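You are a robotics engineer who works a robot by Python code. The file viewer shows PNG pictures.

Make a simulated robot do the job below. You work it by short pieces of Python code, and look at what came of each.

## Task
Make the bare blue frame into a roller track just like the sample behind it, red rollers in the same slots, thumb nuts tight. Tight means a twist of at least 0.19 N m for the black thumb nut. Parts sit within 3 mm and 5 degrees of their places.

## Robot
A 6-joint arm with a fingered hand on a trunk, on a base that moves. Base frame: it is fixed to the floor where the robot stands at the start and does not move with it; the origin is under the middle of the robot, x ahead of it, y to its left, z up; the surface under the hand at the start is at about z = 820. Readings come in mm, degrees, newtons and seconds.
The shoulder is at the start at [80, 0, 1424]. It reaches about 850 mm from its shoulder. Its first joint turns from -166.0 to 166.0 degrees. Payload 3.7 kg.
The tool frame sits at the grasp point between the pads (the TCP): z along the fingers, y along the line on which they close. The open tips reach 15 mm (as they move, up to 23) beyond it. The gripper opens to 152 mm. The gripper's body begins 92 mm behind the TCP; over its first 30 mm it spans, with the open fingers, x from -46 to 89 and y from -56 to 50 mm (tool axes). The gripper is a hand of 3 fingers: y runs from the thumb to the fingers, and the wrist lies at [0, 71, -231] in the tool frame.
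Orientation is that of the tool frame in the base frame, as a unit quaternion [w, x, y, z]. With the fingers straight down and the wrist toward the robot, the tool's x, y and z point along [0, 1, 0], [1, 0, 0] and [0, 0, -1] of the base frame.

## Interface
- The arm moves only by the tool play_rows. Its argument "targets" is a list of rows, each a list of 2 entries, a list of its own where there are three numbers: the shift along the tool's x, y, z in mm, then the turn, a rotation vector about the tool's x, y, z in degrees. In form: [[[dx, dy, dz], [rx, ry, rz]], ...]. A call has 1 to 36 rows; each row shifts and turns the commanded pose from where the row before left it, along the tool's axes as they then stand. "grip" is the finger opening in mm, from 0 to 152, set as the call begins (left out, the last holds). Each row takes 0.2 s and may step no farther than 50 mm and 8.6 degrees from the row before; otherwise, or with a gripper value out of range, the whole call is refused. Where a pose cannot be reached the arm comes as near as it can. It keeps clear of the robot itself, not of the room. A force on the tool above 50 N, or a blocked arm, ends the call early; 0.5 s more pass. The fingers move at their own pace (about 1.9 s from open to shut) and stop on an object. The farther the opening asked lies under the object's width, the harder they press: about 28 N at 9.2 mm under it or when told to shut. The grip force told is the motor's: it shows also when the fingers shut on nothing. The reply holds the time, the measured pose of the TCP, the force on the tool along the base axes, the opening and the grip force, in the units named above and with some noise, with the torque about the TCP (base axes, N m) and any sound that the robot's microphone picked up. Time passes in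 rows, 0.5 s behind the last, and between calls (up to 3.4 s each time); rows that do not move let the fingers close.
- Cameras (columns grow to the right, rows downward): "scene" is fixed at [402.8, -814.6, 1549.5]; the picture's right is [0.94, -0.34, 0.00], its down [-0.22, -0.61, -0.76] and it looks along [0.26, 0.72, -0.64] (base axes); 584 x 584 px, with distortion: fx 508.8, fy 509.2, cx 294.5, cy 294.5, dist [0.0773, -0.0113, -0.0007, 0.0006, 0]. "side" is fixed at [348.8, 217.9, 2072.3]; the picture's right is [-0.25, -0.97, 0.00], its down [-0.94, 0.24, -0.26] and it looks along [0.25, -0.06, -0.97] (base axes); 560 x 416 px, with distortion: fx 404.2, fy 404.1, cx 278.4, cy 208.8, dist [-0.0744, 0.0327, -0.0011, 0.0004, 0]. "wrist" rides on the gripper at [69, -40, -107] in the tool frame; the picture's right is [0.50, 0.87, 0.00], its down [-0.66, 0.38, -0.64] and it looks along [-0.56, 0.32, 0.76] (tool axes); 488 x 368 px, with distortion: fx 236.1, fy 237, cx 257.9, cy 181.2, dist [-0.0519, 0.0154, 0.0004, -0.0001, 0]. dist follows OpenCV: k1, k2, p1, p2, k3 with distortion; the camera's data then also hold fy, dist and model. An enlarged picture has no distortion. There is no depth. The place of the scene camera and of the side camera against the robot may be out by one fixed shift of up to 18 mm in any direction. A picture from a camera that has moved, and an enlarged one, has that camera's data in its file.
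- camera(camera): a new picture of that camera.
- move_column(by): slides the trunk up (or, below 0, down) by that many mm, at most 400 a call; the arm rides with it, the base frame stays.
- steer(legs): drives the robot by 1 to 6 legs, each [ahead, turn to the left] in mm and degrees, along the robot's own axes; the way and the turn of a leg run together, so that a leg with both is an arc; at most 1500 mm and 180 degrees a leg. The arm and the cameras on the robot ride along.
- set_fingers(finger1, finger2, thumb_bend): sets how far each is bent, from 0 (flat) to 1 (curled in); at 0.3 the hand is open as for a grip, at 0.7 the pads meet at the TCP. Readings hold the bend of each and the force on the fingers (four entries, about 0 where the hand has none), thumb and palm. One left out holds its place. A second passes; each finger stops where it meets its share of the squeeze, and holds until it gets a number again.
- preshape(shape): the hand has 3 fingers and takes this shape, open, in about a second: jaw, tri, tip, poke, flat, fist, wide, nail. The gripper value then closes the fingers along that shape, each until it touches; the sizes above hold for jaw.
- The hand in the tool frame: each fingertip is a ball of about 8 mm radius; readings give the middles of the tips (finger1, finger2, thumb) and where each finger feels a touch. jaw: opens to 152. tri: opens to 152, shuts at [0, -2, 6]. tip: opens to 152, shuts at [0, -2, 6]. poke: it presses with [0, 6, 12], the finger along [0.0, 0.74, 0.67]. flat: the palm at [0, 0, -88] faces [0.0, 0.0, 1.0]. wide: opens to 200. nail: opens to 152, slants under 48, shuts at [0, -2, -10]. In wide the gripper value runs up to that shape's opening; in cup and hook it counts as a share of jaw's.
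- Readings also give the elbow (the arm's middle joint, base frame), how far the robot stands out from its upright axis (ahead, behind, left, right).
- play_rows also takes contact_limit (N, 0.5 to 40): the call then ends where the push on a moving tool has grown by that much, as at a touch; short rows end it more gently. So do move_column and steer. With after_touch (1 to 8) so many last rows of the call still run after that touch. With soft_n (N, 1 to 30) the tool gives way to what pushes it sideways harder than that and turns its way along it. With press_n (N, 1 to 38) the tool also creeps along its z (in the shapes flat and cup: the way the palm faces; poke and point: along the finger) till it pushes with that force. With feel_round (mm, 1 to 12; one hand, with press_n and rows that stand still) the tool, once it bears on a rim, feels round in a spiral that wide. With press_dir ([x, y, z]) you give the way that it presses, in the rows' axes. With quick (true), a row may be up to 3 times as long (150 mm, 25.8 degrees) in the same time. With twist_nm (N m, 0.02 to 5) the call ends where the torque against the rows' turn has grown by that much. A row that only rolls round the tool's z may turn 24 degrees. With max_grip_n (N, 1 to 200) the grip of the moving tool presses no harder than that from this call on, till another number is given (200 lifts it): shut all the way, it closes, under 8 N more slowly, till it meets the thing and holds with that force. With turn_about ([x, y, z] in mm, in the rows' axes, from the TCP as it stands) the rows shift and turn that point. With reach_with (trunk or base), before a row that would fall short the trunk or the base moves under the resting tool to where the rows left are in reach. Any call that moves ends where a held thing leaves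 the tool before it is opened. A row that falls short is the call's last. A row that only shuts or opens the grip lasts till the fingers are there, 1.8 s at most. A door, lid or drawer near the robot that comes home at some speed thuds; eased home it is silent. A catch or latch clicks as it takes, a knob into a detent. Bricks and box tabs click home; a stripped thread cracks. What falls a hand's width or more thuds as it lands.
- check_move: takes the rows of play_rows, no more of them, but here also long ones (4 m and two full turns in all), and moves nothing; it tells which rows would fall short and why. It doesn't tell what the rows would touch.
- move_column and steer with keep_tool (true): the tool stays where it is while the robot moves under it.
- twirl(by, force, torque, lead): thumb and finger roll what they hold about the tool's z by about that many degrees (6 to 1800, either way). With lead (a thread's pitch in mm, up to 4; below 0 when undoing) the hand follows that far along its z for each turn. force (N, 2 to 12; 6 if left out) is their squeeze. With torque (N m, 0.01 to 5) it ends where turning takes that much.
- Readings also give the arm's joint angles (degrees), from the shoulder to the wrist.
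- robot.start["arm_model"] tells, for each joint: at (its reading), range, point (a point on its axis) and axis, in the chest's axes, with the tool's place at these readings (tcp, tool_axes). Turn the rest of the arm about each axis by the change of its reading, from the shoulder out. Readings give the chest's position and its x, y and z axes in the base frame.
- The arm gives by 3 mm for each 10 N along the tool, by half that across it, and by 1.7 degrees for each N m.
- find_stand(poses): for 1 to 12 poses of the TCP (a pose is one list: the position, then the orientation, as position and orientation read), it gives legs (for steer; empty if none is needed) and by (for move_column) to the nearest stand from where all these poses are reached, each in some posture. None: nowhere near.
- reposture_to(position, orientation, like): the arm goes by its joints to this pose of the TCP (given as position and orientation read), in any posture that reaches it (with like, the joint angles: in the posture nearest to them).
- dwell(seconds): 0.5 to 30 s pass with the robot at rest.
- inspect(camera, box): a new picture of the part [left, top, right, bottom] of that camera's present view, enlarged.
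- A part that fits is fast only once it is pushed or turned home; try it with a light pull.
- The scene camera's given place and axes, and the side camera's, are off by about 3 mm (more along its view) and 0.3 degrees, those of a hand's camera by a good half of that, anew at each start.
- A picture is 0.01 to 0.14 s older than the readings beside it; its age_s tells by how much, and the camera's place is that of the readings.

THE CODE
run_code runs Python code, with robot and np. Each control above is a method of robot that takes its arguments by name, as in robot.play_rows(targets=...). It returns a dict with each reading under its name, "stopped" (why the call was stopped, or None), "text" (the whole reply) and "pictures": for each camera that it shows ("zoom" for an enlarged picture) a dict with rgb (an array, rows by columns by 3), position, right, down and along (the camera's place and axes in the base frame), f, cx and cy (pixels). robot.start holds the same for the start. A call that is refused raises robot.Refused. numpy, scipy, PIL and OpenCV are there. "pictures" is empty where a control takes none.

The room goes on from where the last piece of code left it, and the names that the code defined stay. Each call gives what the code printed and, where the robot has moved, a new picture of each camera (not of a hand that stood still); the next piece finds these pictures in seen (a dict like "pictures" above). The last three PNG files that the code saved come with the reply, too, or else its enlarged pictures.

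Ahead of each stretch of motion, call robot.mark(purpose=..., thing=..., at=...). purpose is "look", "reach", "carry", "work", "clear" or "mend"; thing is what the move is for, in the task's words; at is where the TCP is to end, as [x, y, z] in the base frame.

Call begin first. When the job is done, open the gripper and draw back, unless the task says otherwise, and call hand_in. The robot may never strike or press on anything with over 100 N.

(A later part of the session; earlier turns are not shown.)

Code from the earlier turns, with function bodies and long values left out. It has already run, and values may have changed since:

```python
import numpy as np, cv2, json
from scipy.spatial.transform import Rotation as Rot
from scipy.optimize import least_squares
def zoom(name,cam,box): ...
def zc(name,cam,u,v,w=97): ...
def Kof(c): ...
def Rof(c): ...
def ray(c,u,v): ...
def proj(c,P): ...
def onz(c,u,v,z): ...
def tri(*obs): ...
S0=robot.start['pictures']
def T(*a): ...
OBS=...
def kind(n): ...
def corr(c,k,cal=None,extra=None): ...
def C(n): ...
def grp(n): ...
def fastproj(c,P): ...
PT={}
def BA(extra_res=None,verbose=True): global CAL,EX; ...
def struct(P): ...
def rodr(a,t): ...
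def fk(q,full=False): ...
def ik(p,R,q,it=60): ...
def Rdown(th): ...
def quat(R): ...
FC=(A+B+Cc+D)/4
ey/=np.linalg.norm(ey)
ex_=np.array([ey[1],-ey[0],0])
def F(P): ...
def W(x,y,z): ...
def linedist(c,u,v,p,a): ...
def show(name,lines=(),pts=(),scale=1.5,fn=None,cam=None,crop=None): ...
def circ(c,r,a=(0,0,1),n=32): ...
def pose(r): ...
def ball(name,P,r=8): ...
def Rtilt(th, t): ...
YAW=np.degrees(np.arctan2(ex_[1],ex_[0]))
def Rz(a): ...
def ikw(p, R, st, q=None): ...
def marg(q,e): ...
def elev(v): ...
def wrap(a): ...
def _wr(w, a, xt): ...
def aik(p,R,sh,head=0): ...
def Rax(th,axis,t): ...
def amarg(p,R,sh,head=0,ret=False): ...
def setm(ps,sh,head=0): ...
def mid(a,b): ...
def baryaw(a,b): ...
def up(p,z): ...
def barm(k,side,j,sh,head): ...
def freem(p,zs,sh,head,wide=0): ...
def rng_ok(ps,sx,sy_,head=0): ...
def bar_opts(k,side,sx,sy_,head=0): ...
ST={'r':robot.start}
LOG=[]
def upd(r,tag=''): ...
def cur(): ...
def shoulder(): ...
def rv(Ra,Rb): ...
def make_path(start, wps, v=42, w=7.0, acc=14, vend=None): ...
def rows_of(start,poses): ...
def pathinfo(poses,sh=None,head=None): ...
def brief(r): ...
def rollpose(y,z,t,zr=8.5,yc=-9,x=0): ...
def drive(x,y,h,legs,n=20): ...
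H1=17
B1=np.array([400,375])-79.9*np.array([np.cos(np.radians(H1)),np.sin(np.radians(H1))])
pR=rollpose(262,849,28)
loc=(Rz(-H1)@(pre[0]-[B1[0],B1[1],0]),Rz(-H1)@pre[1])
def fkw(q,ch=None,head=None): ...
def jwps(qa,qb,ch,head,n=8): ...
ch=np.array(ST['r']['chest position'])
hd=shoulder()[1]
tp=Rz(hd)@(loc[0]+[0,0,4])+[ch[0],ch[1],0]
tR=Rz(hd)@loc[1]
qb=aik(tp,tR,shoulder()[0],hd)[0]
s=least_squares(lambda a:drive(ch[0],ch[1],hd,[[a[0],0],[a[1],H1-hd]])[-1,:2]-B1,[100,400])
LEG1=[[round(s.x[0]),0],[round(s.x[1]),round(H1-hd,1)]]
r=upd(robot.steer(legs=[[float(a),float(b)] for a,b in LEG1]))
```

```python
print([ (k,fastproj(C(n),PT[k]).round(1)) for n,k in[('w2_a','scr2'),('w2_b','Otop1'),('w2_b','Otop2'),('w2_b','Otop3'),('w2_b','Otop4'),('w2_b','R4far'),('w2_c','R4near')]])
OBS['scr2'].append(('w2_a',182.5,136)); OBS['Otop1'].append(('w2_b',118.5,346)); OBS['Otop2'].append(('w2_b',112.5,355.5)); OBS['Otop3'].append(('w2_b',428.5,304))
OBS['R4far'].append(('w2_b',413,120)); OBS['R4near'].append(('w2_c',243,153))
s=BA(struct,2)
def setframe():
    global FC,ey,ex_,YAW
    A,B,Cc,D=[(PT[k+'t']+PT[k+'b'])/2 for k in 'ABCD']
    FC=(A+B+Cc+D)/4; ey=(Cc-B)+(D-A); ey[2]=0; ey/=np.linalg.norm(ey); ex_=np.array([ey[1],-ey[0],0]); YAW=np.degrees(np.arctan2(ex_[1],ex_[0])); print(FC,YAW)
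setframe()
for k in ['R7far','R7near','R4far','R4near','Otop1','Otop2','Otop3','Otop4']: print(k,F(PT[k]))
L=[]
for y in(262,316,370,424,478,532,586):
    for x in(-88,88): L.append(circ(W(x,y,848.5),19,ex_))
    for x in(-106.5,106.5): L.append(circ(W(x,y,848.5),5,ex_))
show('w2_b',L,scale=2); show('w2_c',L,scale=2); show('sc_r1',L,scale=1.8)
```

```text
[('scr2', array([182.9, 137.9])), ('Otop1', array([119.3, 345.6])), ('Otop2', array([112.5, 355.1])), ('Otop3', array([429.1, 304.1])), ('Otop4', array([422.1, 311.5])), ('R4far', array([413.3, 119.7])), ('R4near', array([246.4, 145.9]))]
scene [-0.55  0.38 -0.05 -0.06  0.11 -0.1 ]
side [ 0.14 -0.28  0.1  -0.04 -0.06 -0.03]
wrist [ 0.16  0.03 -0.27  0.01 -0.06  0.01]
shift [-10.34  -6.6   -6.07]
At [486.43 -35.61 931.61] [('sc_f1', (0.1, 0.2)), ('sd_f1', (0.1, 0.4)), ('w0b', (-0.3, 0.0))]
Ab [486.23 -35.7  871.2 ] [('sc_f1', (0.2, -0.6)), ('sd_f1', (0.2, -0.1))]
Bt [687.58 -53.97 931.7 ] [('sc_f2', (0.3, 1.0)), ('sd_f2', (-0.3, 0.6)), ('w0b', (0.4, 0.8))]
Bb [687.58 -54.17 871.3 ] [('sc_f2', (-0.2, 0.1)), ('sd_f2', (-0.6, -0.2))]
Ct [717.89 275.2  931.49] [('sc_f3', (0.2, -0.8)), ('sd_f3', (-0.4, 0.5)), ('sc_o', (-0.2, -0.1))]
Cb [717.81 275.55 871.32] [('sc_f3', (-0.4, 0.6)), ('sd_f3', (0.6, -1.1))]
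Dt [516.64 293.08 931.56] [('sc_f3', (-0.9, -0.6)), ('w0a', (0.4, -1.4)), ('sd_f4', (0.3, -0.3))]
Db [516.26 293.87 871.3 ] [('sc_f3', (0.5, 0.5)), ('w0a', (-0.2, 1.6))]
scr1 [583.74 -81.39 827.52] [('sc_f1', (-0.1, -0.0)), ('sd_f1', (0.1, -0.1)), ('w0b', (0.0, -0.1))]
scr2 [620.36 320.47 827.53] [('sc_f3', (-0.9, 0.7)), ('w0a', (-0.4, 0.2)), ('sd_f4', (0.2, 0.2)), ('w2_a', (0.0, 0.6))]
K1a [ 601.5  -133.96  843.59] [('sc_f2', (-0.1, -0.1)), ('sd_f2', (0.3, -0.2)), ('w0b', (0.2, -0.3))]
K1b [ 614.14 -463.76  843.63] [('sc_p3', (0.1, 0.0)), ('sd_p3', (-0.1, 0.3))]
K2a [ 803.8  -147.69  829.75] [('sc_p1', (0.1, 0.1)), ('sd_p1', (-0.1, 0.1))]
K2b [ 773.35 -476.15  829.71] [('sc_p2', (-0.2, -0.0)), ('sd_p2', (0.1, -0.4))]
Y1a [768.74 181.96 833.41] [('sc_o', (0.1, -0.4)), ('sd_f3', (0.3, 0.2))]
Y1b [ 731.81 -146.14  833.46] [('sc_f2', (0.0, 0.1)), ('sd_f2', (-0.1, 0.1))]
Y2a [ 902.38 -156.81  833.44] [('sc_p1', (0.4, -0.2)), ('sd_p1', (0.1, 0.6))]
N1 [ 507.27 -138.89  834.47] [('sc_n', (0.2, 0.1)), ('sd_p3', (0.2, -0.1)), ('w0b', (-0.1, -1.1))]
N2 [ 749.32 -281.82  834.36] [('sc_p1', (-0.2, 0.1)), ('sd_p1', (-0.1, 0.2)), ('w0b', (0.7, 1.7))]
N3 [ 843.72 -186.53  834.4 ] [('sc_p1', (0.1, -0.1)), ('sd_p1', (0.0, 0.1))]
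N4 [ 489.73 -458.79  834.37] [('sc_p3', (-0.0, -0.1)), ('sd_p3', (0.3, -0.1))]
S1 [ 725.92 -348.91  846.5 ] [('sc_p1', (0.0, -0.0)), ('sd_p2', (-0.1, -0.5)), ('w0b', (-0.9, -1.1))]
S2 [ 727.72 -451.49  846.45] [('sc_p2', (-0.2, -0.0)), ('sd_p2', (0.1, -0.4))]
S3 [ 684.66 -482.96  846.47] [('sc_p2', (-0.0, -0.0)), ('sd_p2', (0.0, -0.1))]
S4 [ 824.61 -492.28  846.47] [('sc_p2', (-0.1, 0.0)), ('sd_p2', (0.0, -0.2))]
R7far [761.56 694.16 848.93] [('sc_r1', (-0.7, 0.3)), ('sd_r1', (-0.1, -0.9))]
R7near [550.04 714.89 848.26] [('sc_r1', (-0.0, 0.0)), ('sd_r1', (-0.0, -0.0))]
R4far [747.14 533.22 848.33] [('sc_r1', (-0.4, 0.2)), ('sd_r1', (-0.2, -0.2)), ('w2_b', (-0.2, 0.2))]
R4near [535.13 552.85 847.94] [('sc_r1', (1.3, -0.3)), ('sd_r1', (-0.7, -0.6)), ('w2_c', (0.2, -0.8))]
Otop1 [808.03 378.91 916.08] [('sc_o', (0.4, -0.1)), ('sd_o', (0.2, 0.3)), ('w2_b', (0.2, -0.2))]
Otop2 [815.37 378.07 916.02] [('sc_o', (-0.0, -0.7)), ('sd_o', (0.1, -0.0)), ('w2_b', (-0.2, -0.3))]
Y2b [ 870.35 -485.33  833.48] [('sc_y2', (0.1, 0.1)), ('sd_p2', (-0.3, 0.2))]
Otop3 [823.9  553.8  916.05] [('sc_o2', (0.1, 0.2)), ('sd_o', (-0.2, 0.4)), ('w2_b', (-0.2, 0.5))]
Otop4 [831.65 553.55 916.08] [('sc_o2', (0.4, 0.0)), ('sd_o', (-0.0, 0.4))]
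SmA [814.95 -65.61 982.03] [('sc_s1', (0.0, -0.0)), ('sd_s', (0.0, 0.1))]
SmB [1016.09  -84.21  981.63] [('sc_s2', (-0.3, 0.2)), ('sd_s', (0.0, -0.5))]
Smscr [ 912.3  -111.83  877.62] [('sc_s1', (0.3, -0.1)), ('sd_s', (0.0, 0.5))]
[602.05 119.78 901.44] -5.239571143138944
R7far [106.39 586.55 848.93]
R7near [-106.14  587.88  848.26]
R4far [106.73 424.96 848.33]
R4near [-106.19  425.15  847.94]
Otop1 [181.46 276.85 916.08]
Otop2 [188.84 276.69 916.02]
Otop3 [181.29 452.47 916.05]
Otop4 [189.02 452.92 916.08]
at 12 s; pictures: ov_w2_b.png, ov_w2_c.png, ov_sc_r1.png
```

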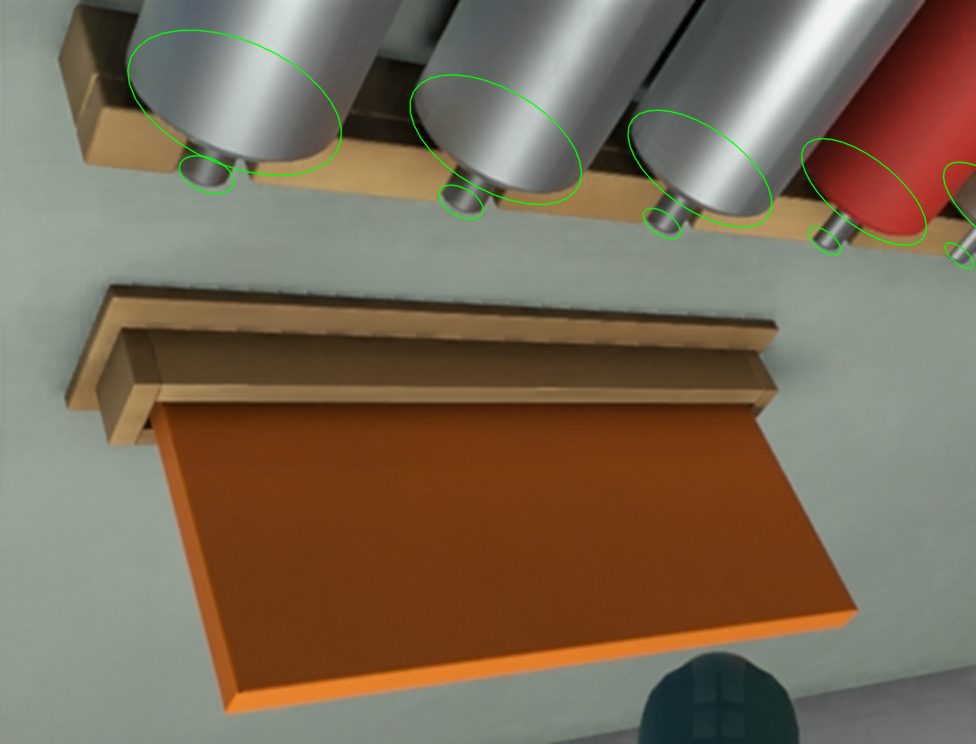

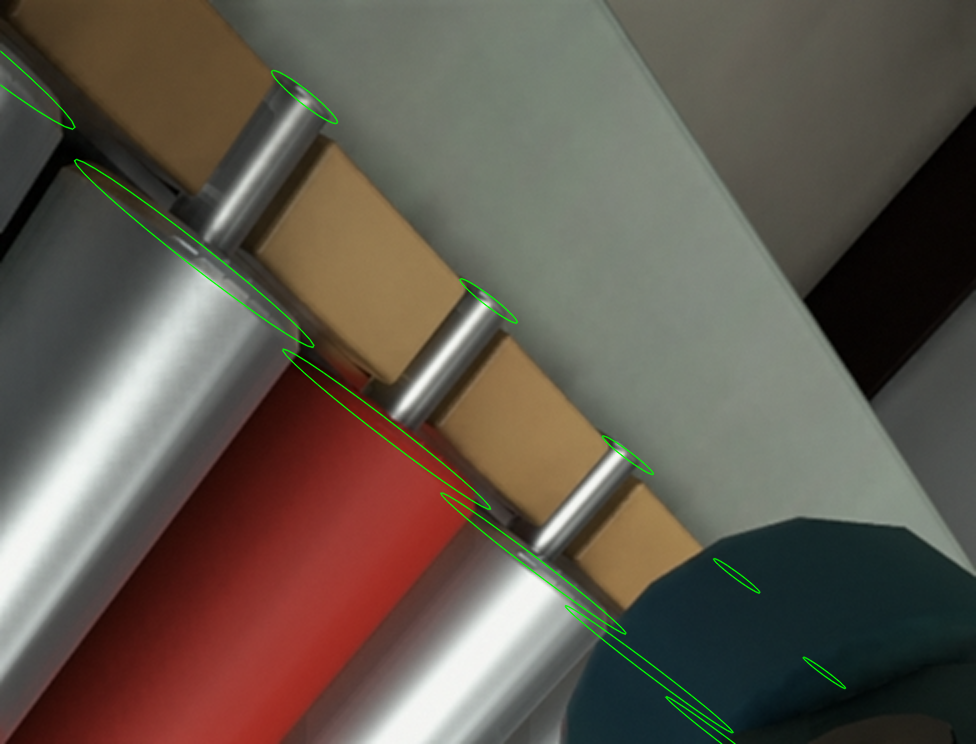

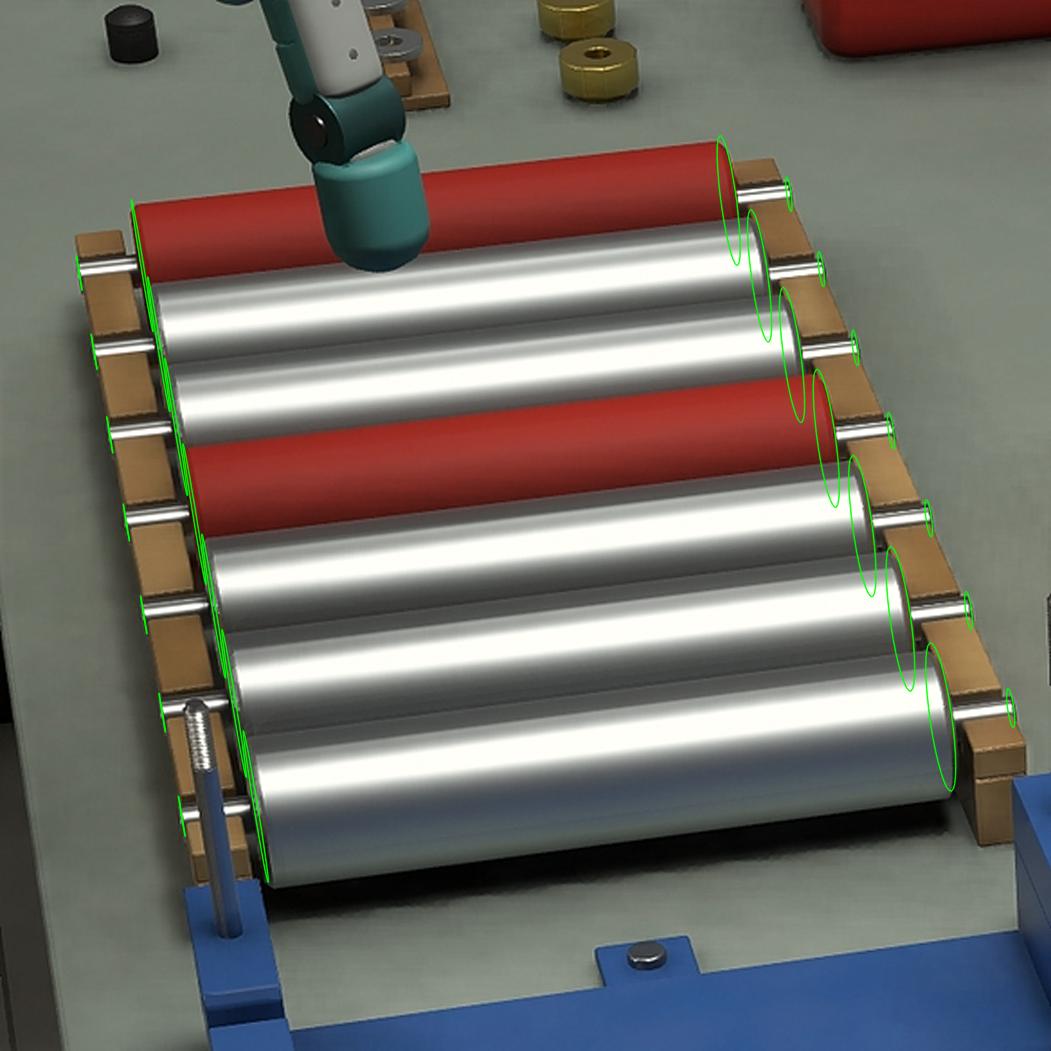

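```python
CMD={'pose':None}
def go(wps,grip=None,start=None,tag='',hold=0,dry=False,quiet=False,v=42,w=7.0,acc=14,vend=None,**kw):
    start=start or cur(); ps=make_path(start,wps,v=v,w=w,acc=acc,vend=vend); rows=rows_of(start,ps)+[[[0,0,0],[0,0,0]]]*hold
    if dry:
        print(pathinfo(ps)); print(robot.check_move(targets=rows)['text']); return ps
    assert len(rows)<=36,len(rows)
    mg=min(amarg(p,R,*shoulder()) for p,R in ps)
    if mg<0: print('WARN margin',pathinfo(ps))
    if grip is not None: kw['grip']=float(grip)
    r=upd(robot.play_rows(targets=rows,**kw),tag); p,R=pose(r); CMD['pose']=ps[-1]
    if not quiet: brief(r)
    print('   n',len(rows),'err',p-ps[-1][0],'rot err',np.degrees(Rot.from_matrix(R@ps[-1][1].T).as_rotvec()))
    return r
def still(n=1,grip=None,**kw):
    if grip is not None: kw['grip']=float(grip)
    r=upd(robot.play_rows(targets=[[[0,0,0],[0,0,0]]]*n,**kw)); brief(r); return r
RY=[262.8+54*k for k in range(7)]; ZR=847.5
g=rollpose(RY[0],ZR,28,zr=8)
robot.mark(purpose='reach',thing='first steel roller',at=g[0].round().tolist())
r=go([(g[0]-g[1][:,2]*45,g[1])],grip=70,v=20)
```

```text
t 13.8 stop None | p [623.9 366.4 899.2] F() [ -0.76 247.58 899.2 ] thumb az -95.20 z [0.0428, 0.4716, -0.8808] | force [-0.6, 0.3, 0.6] M [0.0, -0.03, 0.01] | w 88.6 gf 0.0 [0.0, 0.0, 0.1, 0.1, 0.0, 0.1] tips [[40.2, 23.0, 7.5], [-40.1, 23.3, 6.9], [0.3, -55.1, 7.6]] q [31.8, -11.9, 0.0, 109.7, -11.7, -95.9, -100.3] chest [322.2, 348.6, 1475.2]
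   n 5 err [-0.6   1.78  0.68] rot err [ 0.27 -0.02  0.04]
at 14 s; pictures: scene, wrist, side
```

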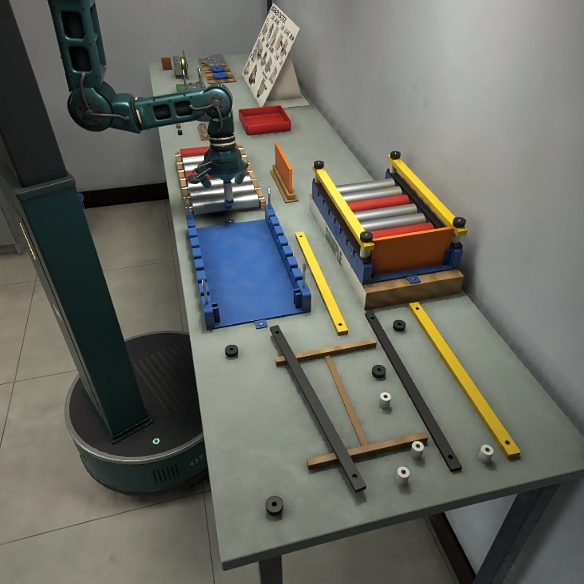

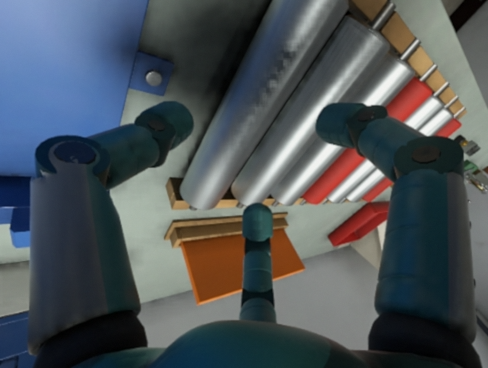

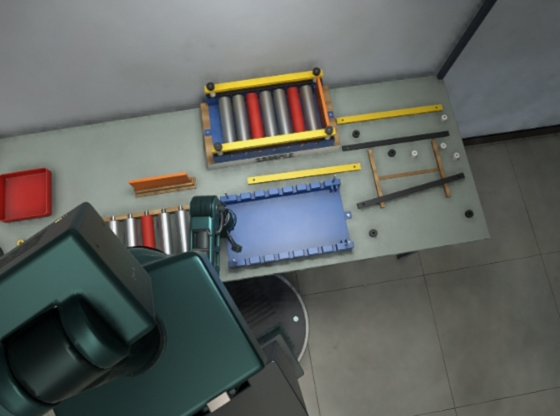

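```python
r=robot.camera(camera='wrist'); print(r['text']); print(r.keys())
r=upd(robot.dwell(seconds=0.5)); brief(r); print(r['bend'])
zc('sc_g1','scene',225,185,110)
```

```text
taken
dict_keys(['stopped', 'text', 'taken', 'pictures'])
t 14.6 stop None | p [624.  366.3 899.5] F() [ -0.66 247.49 899.5 ] thumb az -95.08 z [0.0423, 0.4717, -0.8807] | force [0.0, 0.3, -0.9] M [0.0, 0.0, 0.02] | w 69.2 gf 0.0 [0.1, 0.0, 0.0, 0.0, 0.0, 0.0] tips [[36.6, 22.0, 6.0], [-37.2, 20.9, 6.3], [0.3, -42.9, 5.8]] q [31.7, -11.9, 0.0, 109.8, -11.7, -95.9, -100.3] chest [322.4, 348.5, 1475.2]
[0.52, 0.52, 0.52]
at 15 s; pictures: scene, wrist, side, 063_zoom.png
```

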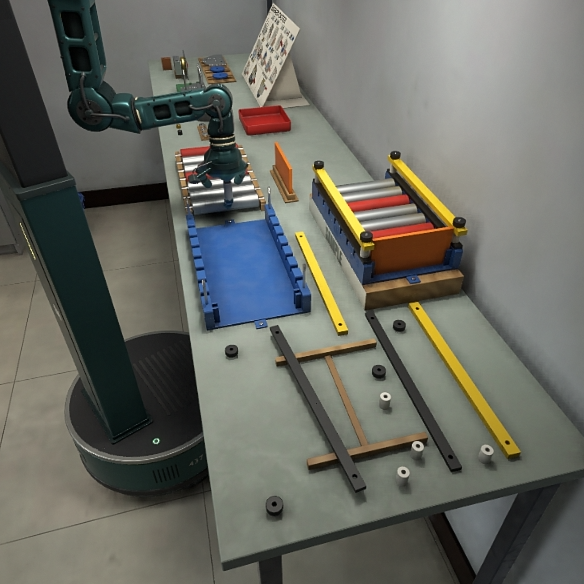

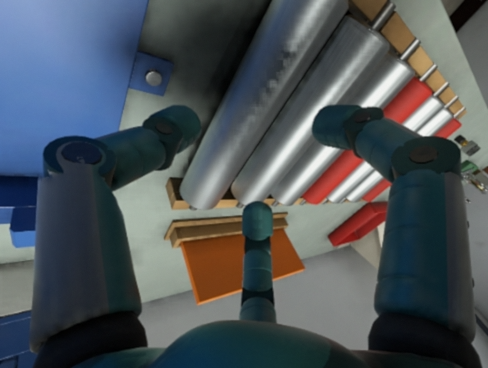

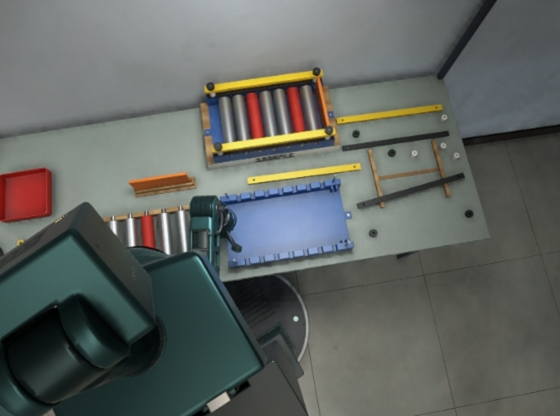

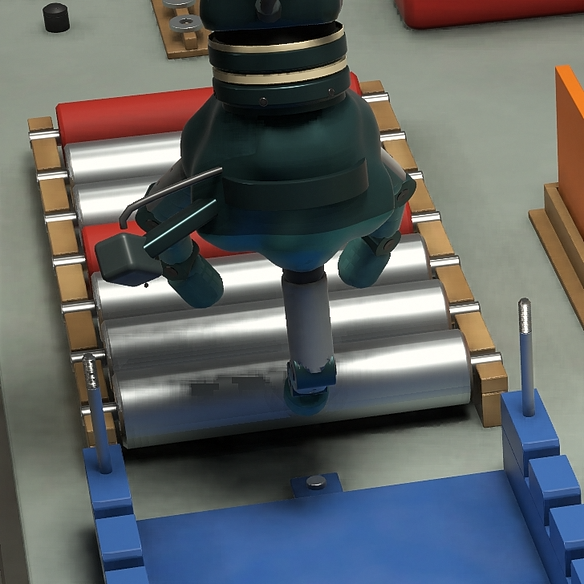

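```python
r=go([g],v=12,contact_limit=6)
```

```text
t 16.8 stop None | p [628.1 383.8 857.2] F() [  1.83 265.29 857.2 ] thumb az -95.48 z [0.0416, 0.4665, -0.8836] | force [0.7, -0.3, 0.2] M [0.02, -0.01, -0.03] | w 70.0 gf 0.1 [0.1, 0.0, 0.0, 0.0, 0.0, 0.1] tips [[38.2, 21.9, 6.4], [-37.9, 21.8, 5.4], [0.3, -42.9, 5.8]] q [26.7, -11.6, 0.0, 100.4, -12.1, -88.3, -93.3] chest [322.4, 348.6, 1475.2]
   n 5 err [ 1.67 -1.86 -1.59] rot err [-0.06  0.17 -0.16]
at 17 s; pictures: scene, wrist, side
```

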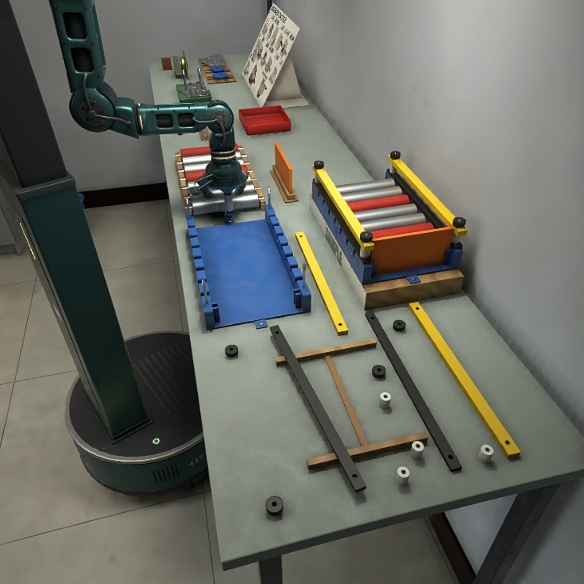

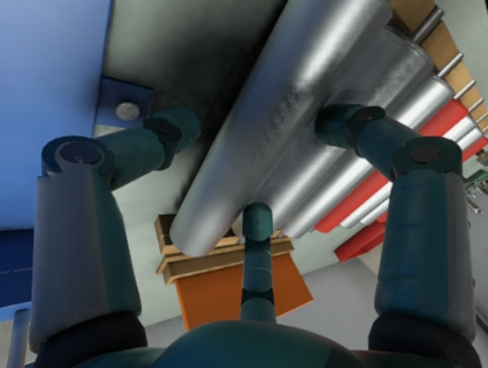

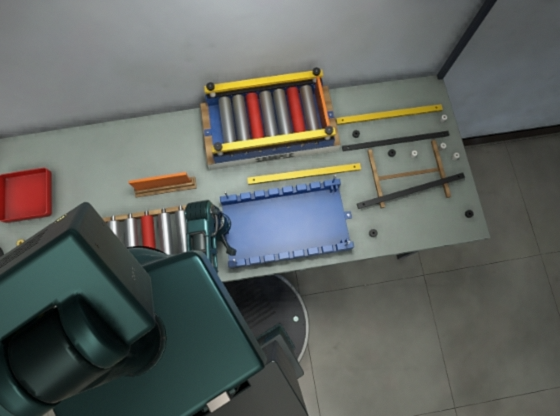

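```python
r=still(1,grip=46); print(r['text'])
```

```text
t 18.1 stop None | p [627.4 385.3 860.2] F() [  1.   266.72 860.2 ] thumb az -95.20 z [0.0427, 0.4699, -0.8817] | force [0.5, 7.8, 9.3] M [0.06, -0.01, -0.03] | w 49.7 gf 15.2 [17.3, 17.5, 0.0, 0.0, 23.1, 0.0] tips [[19.2, 11.1, 2.8], [-18.5, 10.6, 3.5], [0.0, -35.8, 6.5]] q [26.5, -11.6, 0.0, 100.9, -11.7, -88.7, -93.2] chest [323.1, 350.6, 1476.3]
time_s: 18.1
position: [627.4, 385.3, 860.2]
orientation: [0.011, 0.044, 0.969, 0.243]
ft_force: [0.5, 7.8, 9.3]
mean force: [0.1, 3.89, 4.11]
moment: [0.06, -0.01, -0.03]
gripper_width: 49.7
finger_force: 15.2
shape: jaw
bend: [0.64, 0.64, 0.55]
finger forces: [17.3, 17.5, 0.0, 0.0, 23.1, 0.0]
fingertips: [[19.2, 11.1, 2.8], [-18.5, 10.6, 3.5], [0.0, -35.8, 6.5]]
touch: [[19.1, 5.9, 8.8], [-19.4, 4.8, 9.1], [-0.1, -31.9, 6.0]]
joint angles: [26.5, -11.6, 0.0, 100.9, -11.7, -88.7, -93.2]
elbow: [367.8, 379.4, 1134.6]
joints allow a turn about the tool's z of: [40.0, -60.0]
trunk travel left (down, up): [-836.0, 4.0]
robot x, y, heading: [321.4, 352.0, 17.9]
stands out: [362.0, 268.0, 304.0, 304.0]
chest position: [323.1, 350.6, 1476.3]
chest axes: [[0.9524, 0.305, 0.0002], [-0.305, 0.9524, -0.0012], [-0.0005, 0.0011, 1.0]]
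at 18 s; pictures: scene, wrist, side
```

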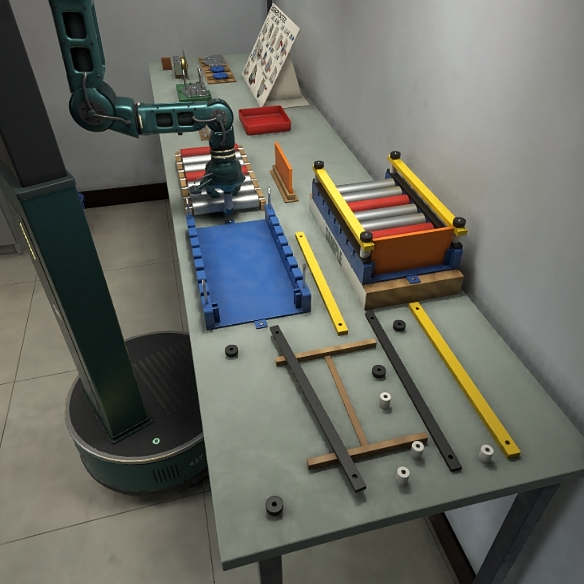

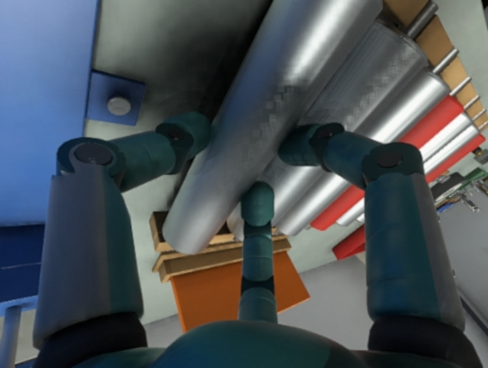

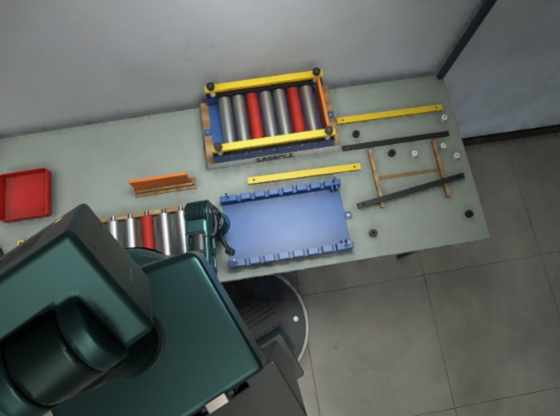

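```python
def tipsW(r=None):
    r=r or ST['r']; p,R=pose(r); return [p+R@np.array(t) for t in r['fingertips']]
zoom('w3_a','wrist',[140,70,360,236]); zc('sc_g2','scene',225,195,97)
L=[circ(W(x,RY[0],ZR),19,ex_) for x in(-88,-19,0,19,88)]
show('w3_a',L+[ball('w3_a',t) for t in tipsW()],scale=2.2); show('sc_g2',L+[ball('sc_g2',t) for t in tipsW()],scale=1.8)
```

```text
at 18 s; pictures: ov_w3_a.png, ov_sc_g2.png
```

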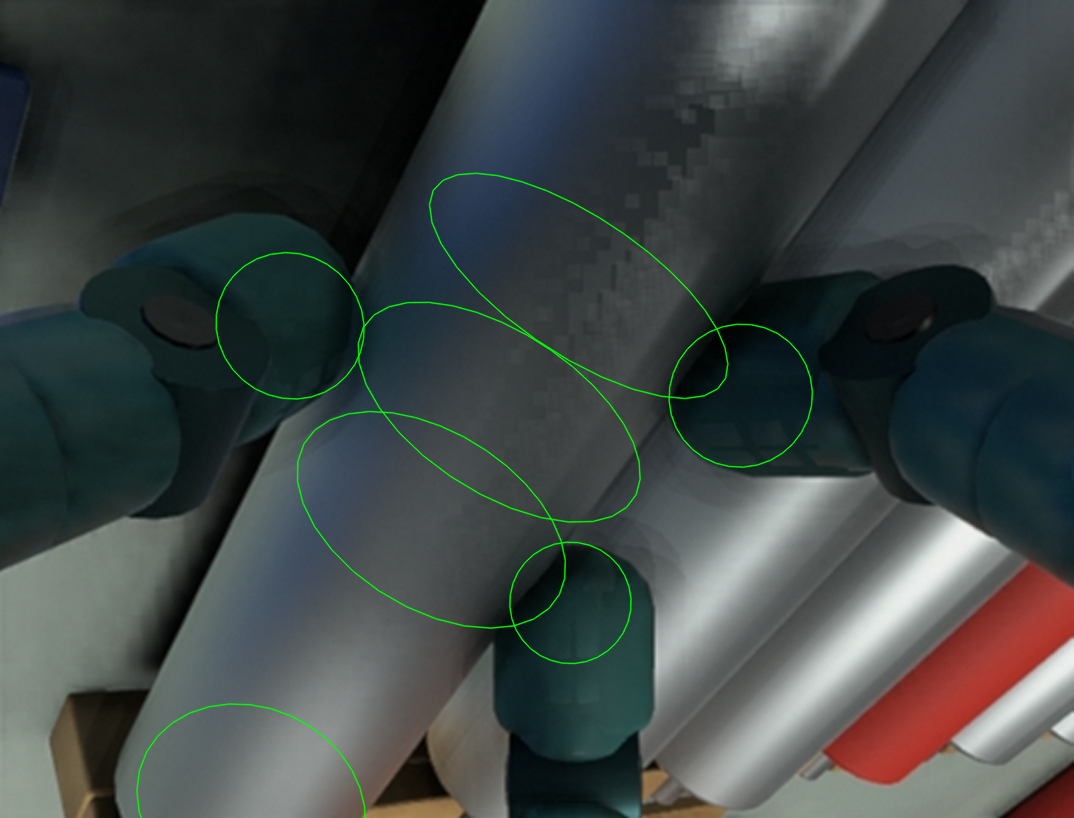

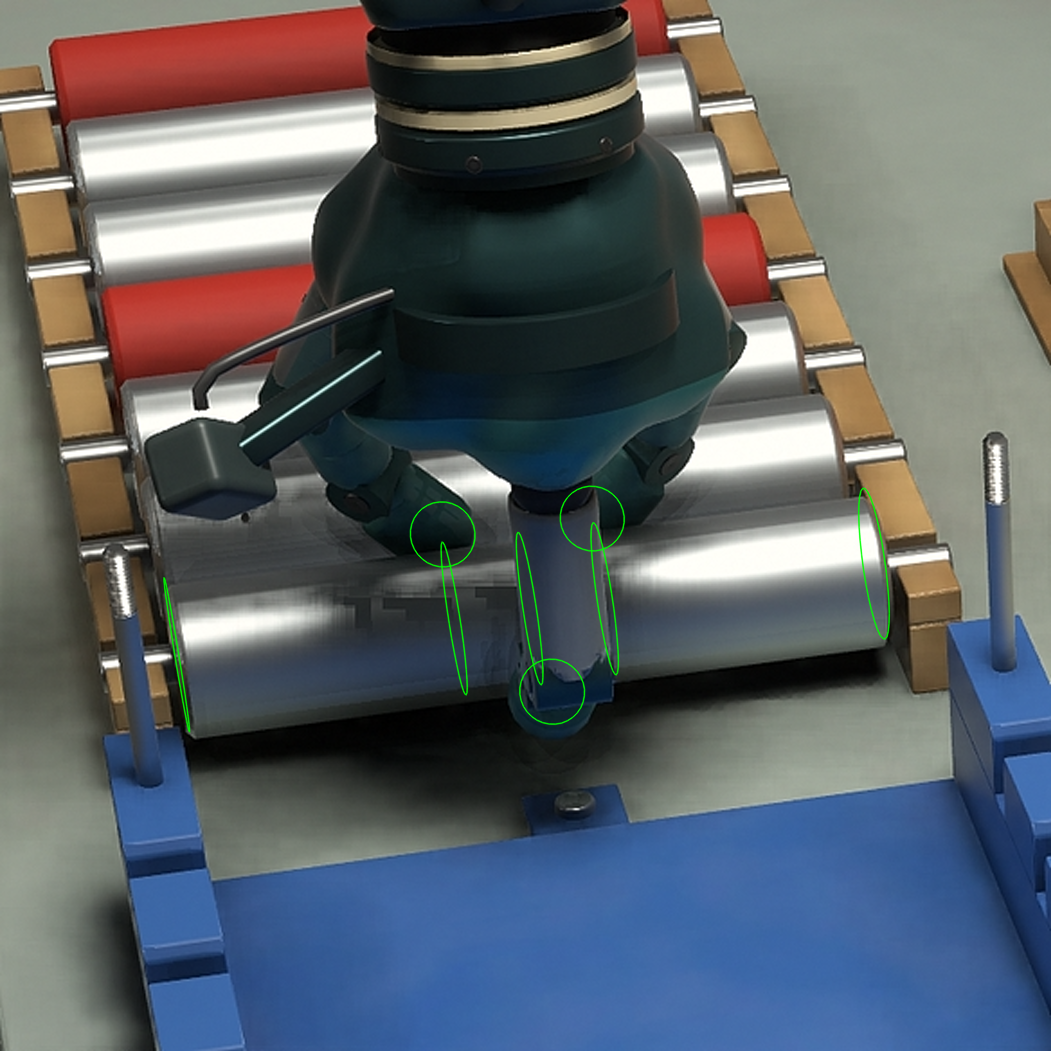

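```python
robot.mark(purpose='carry',thing='first steel roller',at=rollpose(-132,860,10)[0].round().tolist())
p,R=cur()
r=go([(p+ey*2.5+[0,0,6],R,3),(p+ey*2.5+[0,0,35],R)],v=12,hold=2); print(r.get('touch'),r.get('mean force'))
```

```text
t 19.7 stop None | p [627.1 385.5 893.3] F() [  0.68 266.9  893.3 ] thumb az -95.48 z [0.0416, 0.4665, -0.8836] | force [0.1, -0.1, -1.6] M [-0.01, -0.01, -0.01] | w 48.5 gf 8.2 [4.0, 3.9, 0.0, 0.0, 8.6, 0.1] tips [[19.6, 11.8, 3.2], [-19.7, 10.8, 3.7], [-0.4, -36.5, 6.7]] q [26.1, -12.1, 0.0, 108.8, -12.1, -96.0, -94.3] chest [323.9, 348.4, 1475.3]
   n 6 err [-0.53 -2.29 -1.9 ] rot err [-0.21  0.18 -0.2 ]
[[19.3, 5.1, 7.0], [-20.0, 4.2, 7.0], [0.0, -31.1, 7.1]] [-0.12, 0.34, -1.95]
at 20 s; pictures: scene, wrist, side
```

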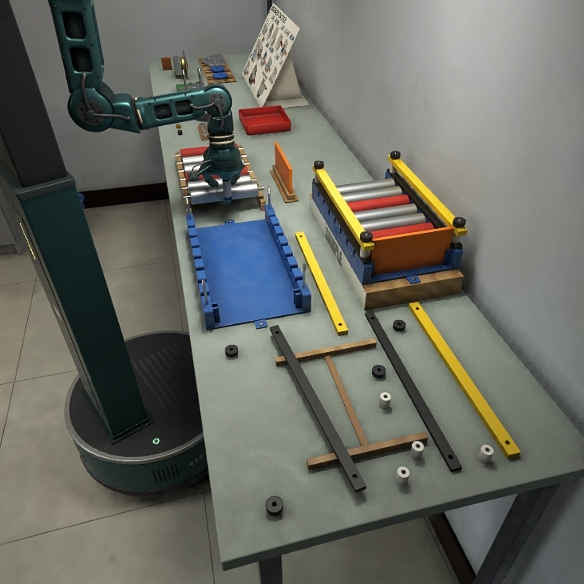

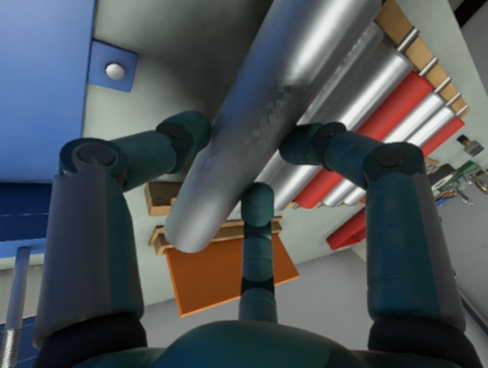

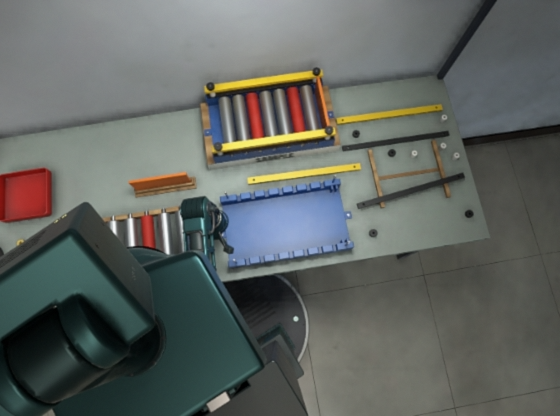

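```python
def rollL(c,a,Rr=19):
    return [circ(c+a*x,Rr,a) for x in(-88,88)]+[circ(c+a*x,4,a) for x in(-106.3,106.3)]
def silh(cam,c,a,Rr,x0=-88,x1=88):
    o=cam['position']; d=(o-c)-((o-c)@a)*a; D=np.linalg.norm(d); u=d/D; v=np.cross(a,u); cs=Rr/D; sn=np.sqrt(1-cs*cs)
    return [[c+a*x+Rr*(cs*u+s*sn*v) for x in np.linspace(x0,x1,12)] for s in(1,-1)]
def ovroll(names,c,a,Rr=19,scale=1.8):
    for n in names: show(n,rollL(c,a,Rr)+silh(C(n),c,a,Rr),scale=scale)
p,R=cur(); c=p+R@[0.7,-12.7,8]; a=R[:,0]
u,v=proj(corr(S0['scene'],'scene'),c); zc('sc_g3','scene',u,v,97)
u,v=proj(corr(S0['side'],'side'),c); zc('sd_g3','side',u,v,110)
zoom('w4_a','wrist',[60,0,420,272])
ovroll(['sc_g3','sd_g3','w4_a'],c,a)
```

```text
at 20 s; pictures: ov_sc_g3.png, ov_sd_g3.png, ov_w4_a.png
```

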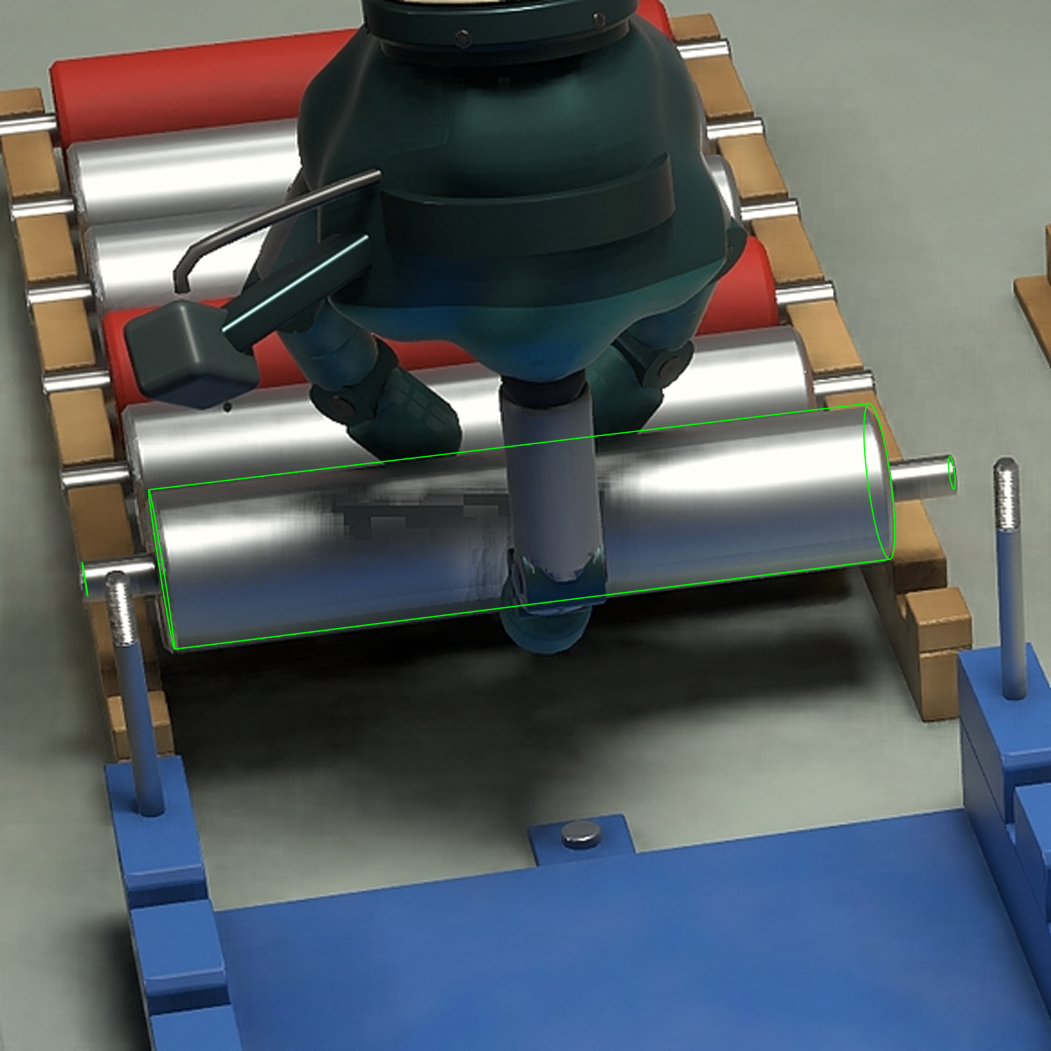

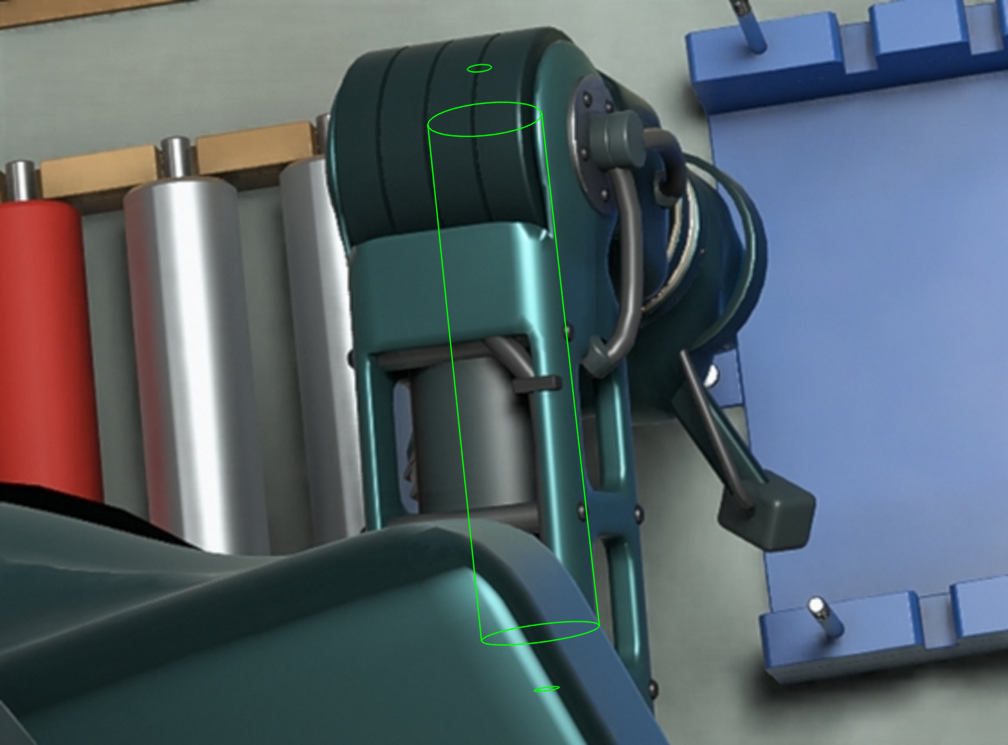

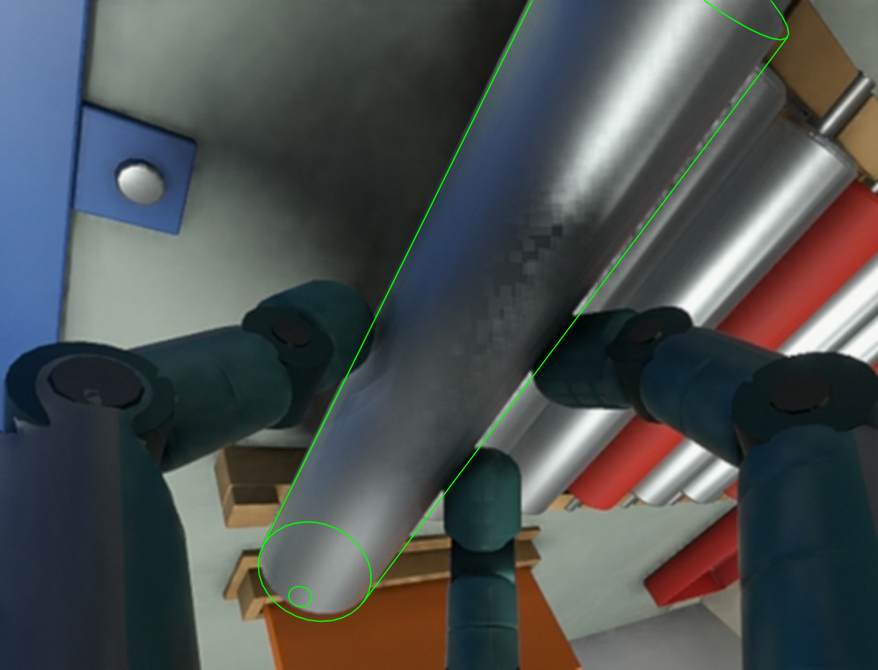

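```python
# track the commanded pose from here on
def comp(c,s,t): return c[0]+c[1]@s[1].T@(t[0]-s[0]), c[1]@s[1].T@t[1]
ms=[pose(l) for _,l in LOG]; 
c=ms[3]; c=comp(c,ms[3],(g[0]-g[1][:,2]*45,g[1])); c=comp(c,ms[5],g); c=comp(c,ms[7],CMD['pose']); TRK={'c':c}; HIST=[]
print(cur()[0]-c[0],np.degrees(Rot.from_matrix(cur()[1]@c[1].T).as_rotvec()))
def go(wps,grip=None,tag='',hold=0,dry=False,quiet=False,v=42,w=7.0,acc=14,vend=None,rel=False,**kw):
    # rel: the last waypoint is meant for the measured pose (present error is taken off)
    start=TRK['c']
    if rel:
        m=cur(); dp=start[0]-m[0]; dR=start[1]@m[1].T
        wps=[(np.array(a[0])+dp,dR@a[1])+tuple(a[2:]) for a in wps]; want=(wps[-1][0]-dp,dR.T@wps[-1][1])
    else: want=wps[-1][:2]
    ps=make_path(start,wps,v=v,w=w,acc=acc,vend=vend); rows=rows_of(start,ps)+[[[0,0,0],[0,0,0]]]*hold
    if dry:
        print(pathinfo(ps)); print(robot.check_move(targets=rows)['text']); return ps
    assert len(rows)<=36,len(rows)
    sh,hd=shoulder(); mg=min(amarg(p,R,sh,hd) for p,R in ps)
    if mg<0: print('WARN margin',pathinfo(ps))
    if grip is not None: kw['grip']=float(grip)
    r=upd(robot.play_rows(targets=rows,**kw),tag); p,R=pose(r)
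    if r['stopped'] or 'press_n' in kw or 'soft_n' in kw: TRK['c']=(p,R)
    else: TRK['c']=ps[-1]; HIST.append(([start]+ps,(p,R),sh,hd,r))
    if not quiet: brief(r)
    print('   n',len(rows),'stop',r['stopped'],'err',p-want[0],'rot err',np.degrees(Rot.from_matrix(R@want[1].T).as_rotvec()),'| vs cmd',p-ps[-1][0])
    return r
def rp(y,z,off,t=28,x=0):
    R=Rax(YAW-90,ex_,t); return W(x,y,z)-R@np.array(off),R
OFF=[0.7,-13.3,8.3]
wp=[rp(258,955,OFF)+(45,),rp(130,955,OFF)+(45,),rp(-132,925,OFF)+(35,),rp(-132,884,OFF)]
ps=go(wp,dry=True); print([F(p+R@OFF).round().tolist() for p,R in ps])
```

```text
[-0.13 -1.03  0.6 ] [ 0.21  0.12 -0.  ]
n=14 margin 4.6 at row 2 q=[  31.  -11.    0.  123.  -13. -110. -102.] maxstep 13
every row is in reach
fingertips at the last pose, as now bent (base frame): [[572.0, 9.0, 900.0], [612.0, 5.0, 900.0], [588.0, -33.0, 874.0]]
[[-0.0, 260.0, 892.0], [-0.0, 259.0, 918.0], [-0.0, 241.0, 951.0], [-0.0, 200.0, 955.0], [-0.0, 158.0, 955.0], [-0.0, 116.0, 953.0], [-0.0, 74.0, 949.0], [-0.0, 33.0, 944.0], [-0.0, -9.0, 939.0], [-0.0, -50.0, 934.0], [0.0, -92.0, 930.0], [0.0, -128.0, 919.0], [-0.0, -132.0, 895.0], [-0.0, -132.0, 884.0]]
at 20 s; pictures: scene, wrist, side
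```

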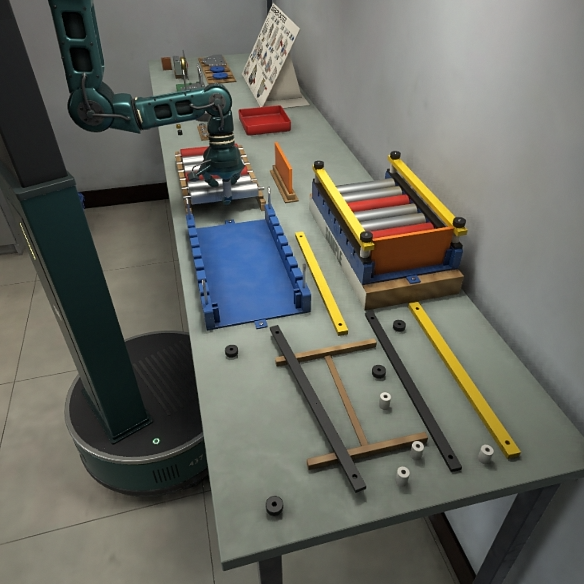

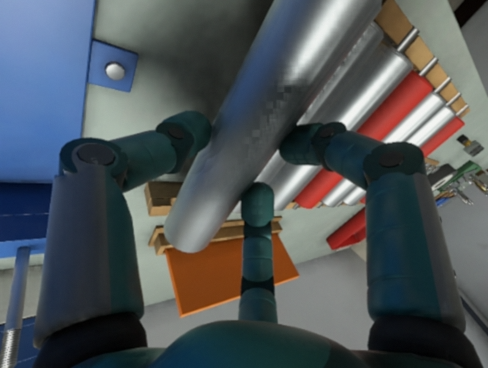

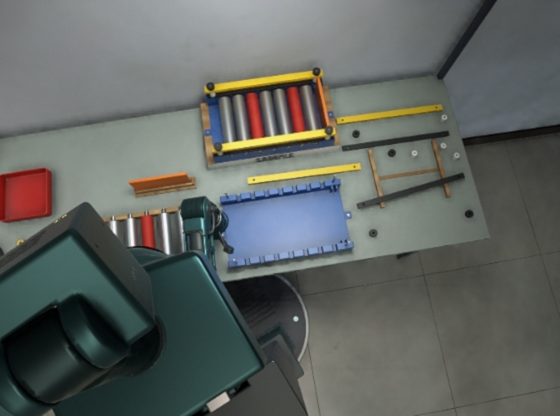

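```python
robot.mark(purpose='carry',thing='first steel roller',at=rp(-132,858,OFF)[0].round().tolist())
r=go(wp,v=36,hold=1)
def lookroll(tag,Rr=18,off=None,wrist=False):
    p,R=cur(); c=p+R@(OFF if off is None else off); a=R[:,0]; print('roller at',F(c),'ends',F(c+a*101),F(c-a*101))
    u,v=proj(corr(S0['scene'],'scene'),c); zc('sc_'+tag,'scene',u,v,125)
    u,v=proj(corr(S0['side'],'side'),c); zc('sd_'+tag,'side',u,v,115)
    ns=['sc_'+tag,'sd_'+tag]
    if wrist: zoom('w'+tag+'_a','wrist',[60,0,420,272]); ns.append('w'+tag+'_a')
    ovroll(ns,c,a,Rr)
lookroll('h1')
```

```text
t 21.1 stop stopped in row 5: the held thing left the tool; the commanded pose is now the measured one | p [623.4 356.9 967.6] F() [ -0.39 238.08 967.6 ] thumb az -95.51 z [0.0478, 0.4644, -0.8843] | force [-0.6, 0.3, 0.2] M [-0.02, -0.02, 0.0] | w 45.5 gf 0.1 [0.1, 0.0, 0.0, 0.0, 0.0, 0.0] tips [[26.6, 15.4, 6.6], [-26.8, 14.5, 6.1], [-0.5, -30.7, 5.5]] q [33.5, -10.4, 0.0, 123.5, -12.7, -110.4, -105.0] chest [323.7, 349.7, 1475.1]
   n 17 stop stopped in row 5: the held thing left the tool; the commanded pose is now the measured one err [ 31.99 360.82  70.03] rot err [-0.18 -0.13 -0.35] | vs cmd [ 31.99 360.82  70.03]
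roller at [ -1.11 230.19 954.05] ends [-102.1   230.81  953.78] [ 99.89 229.57 954.32]
at 21 s; pictures: scene, wrist, side, ov_sc_h1.png, ov_sd_h1.png
```

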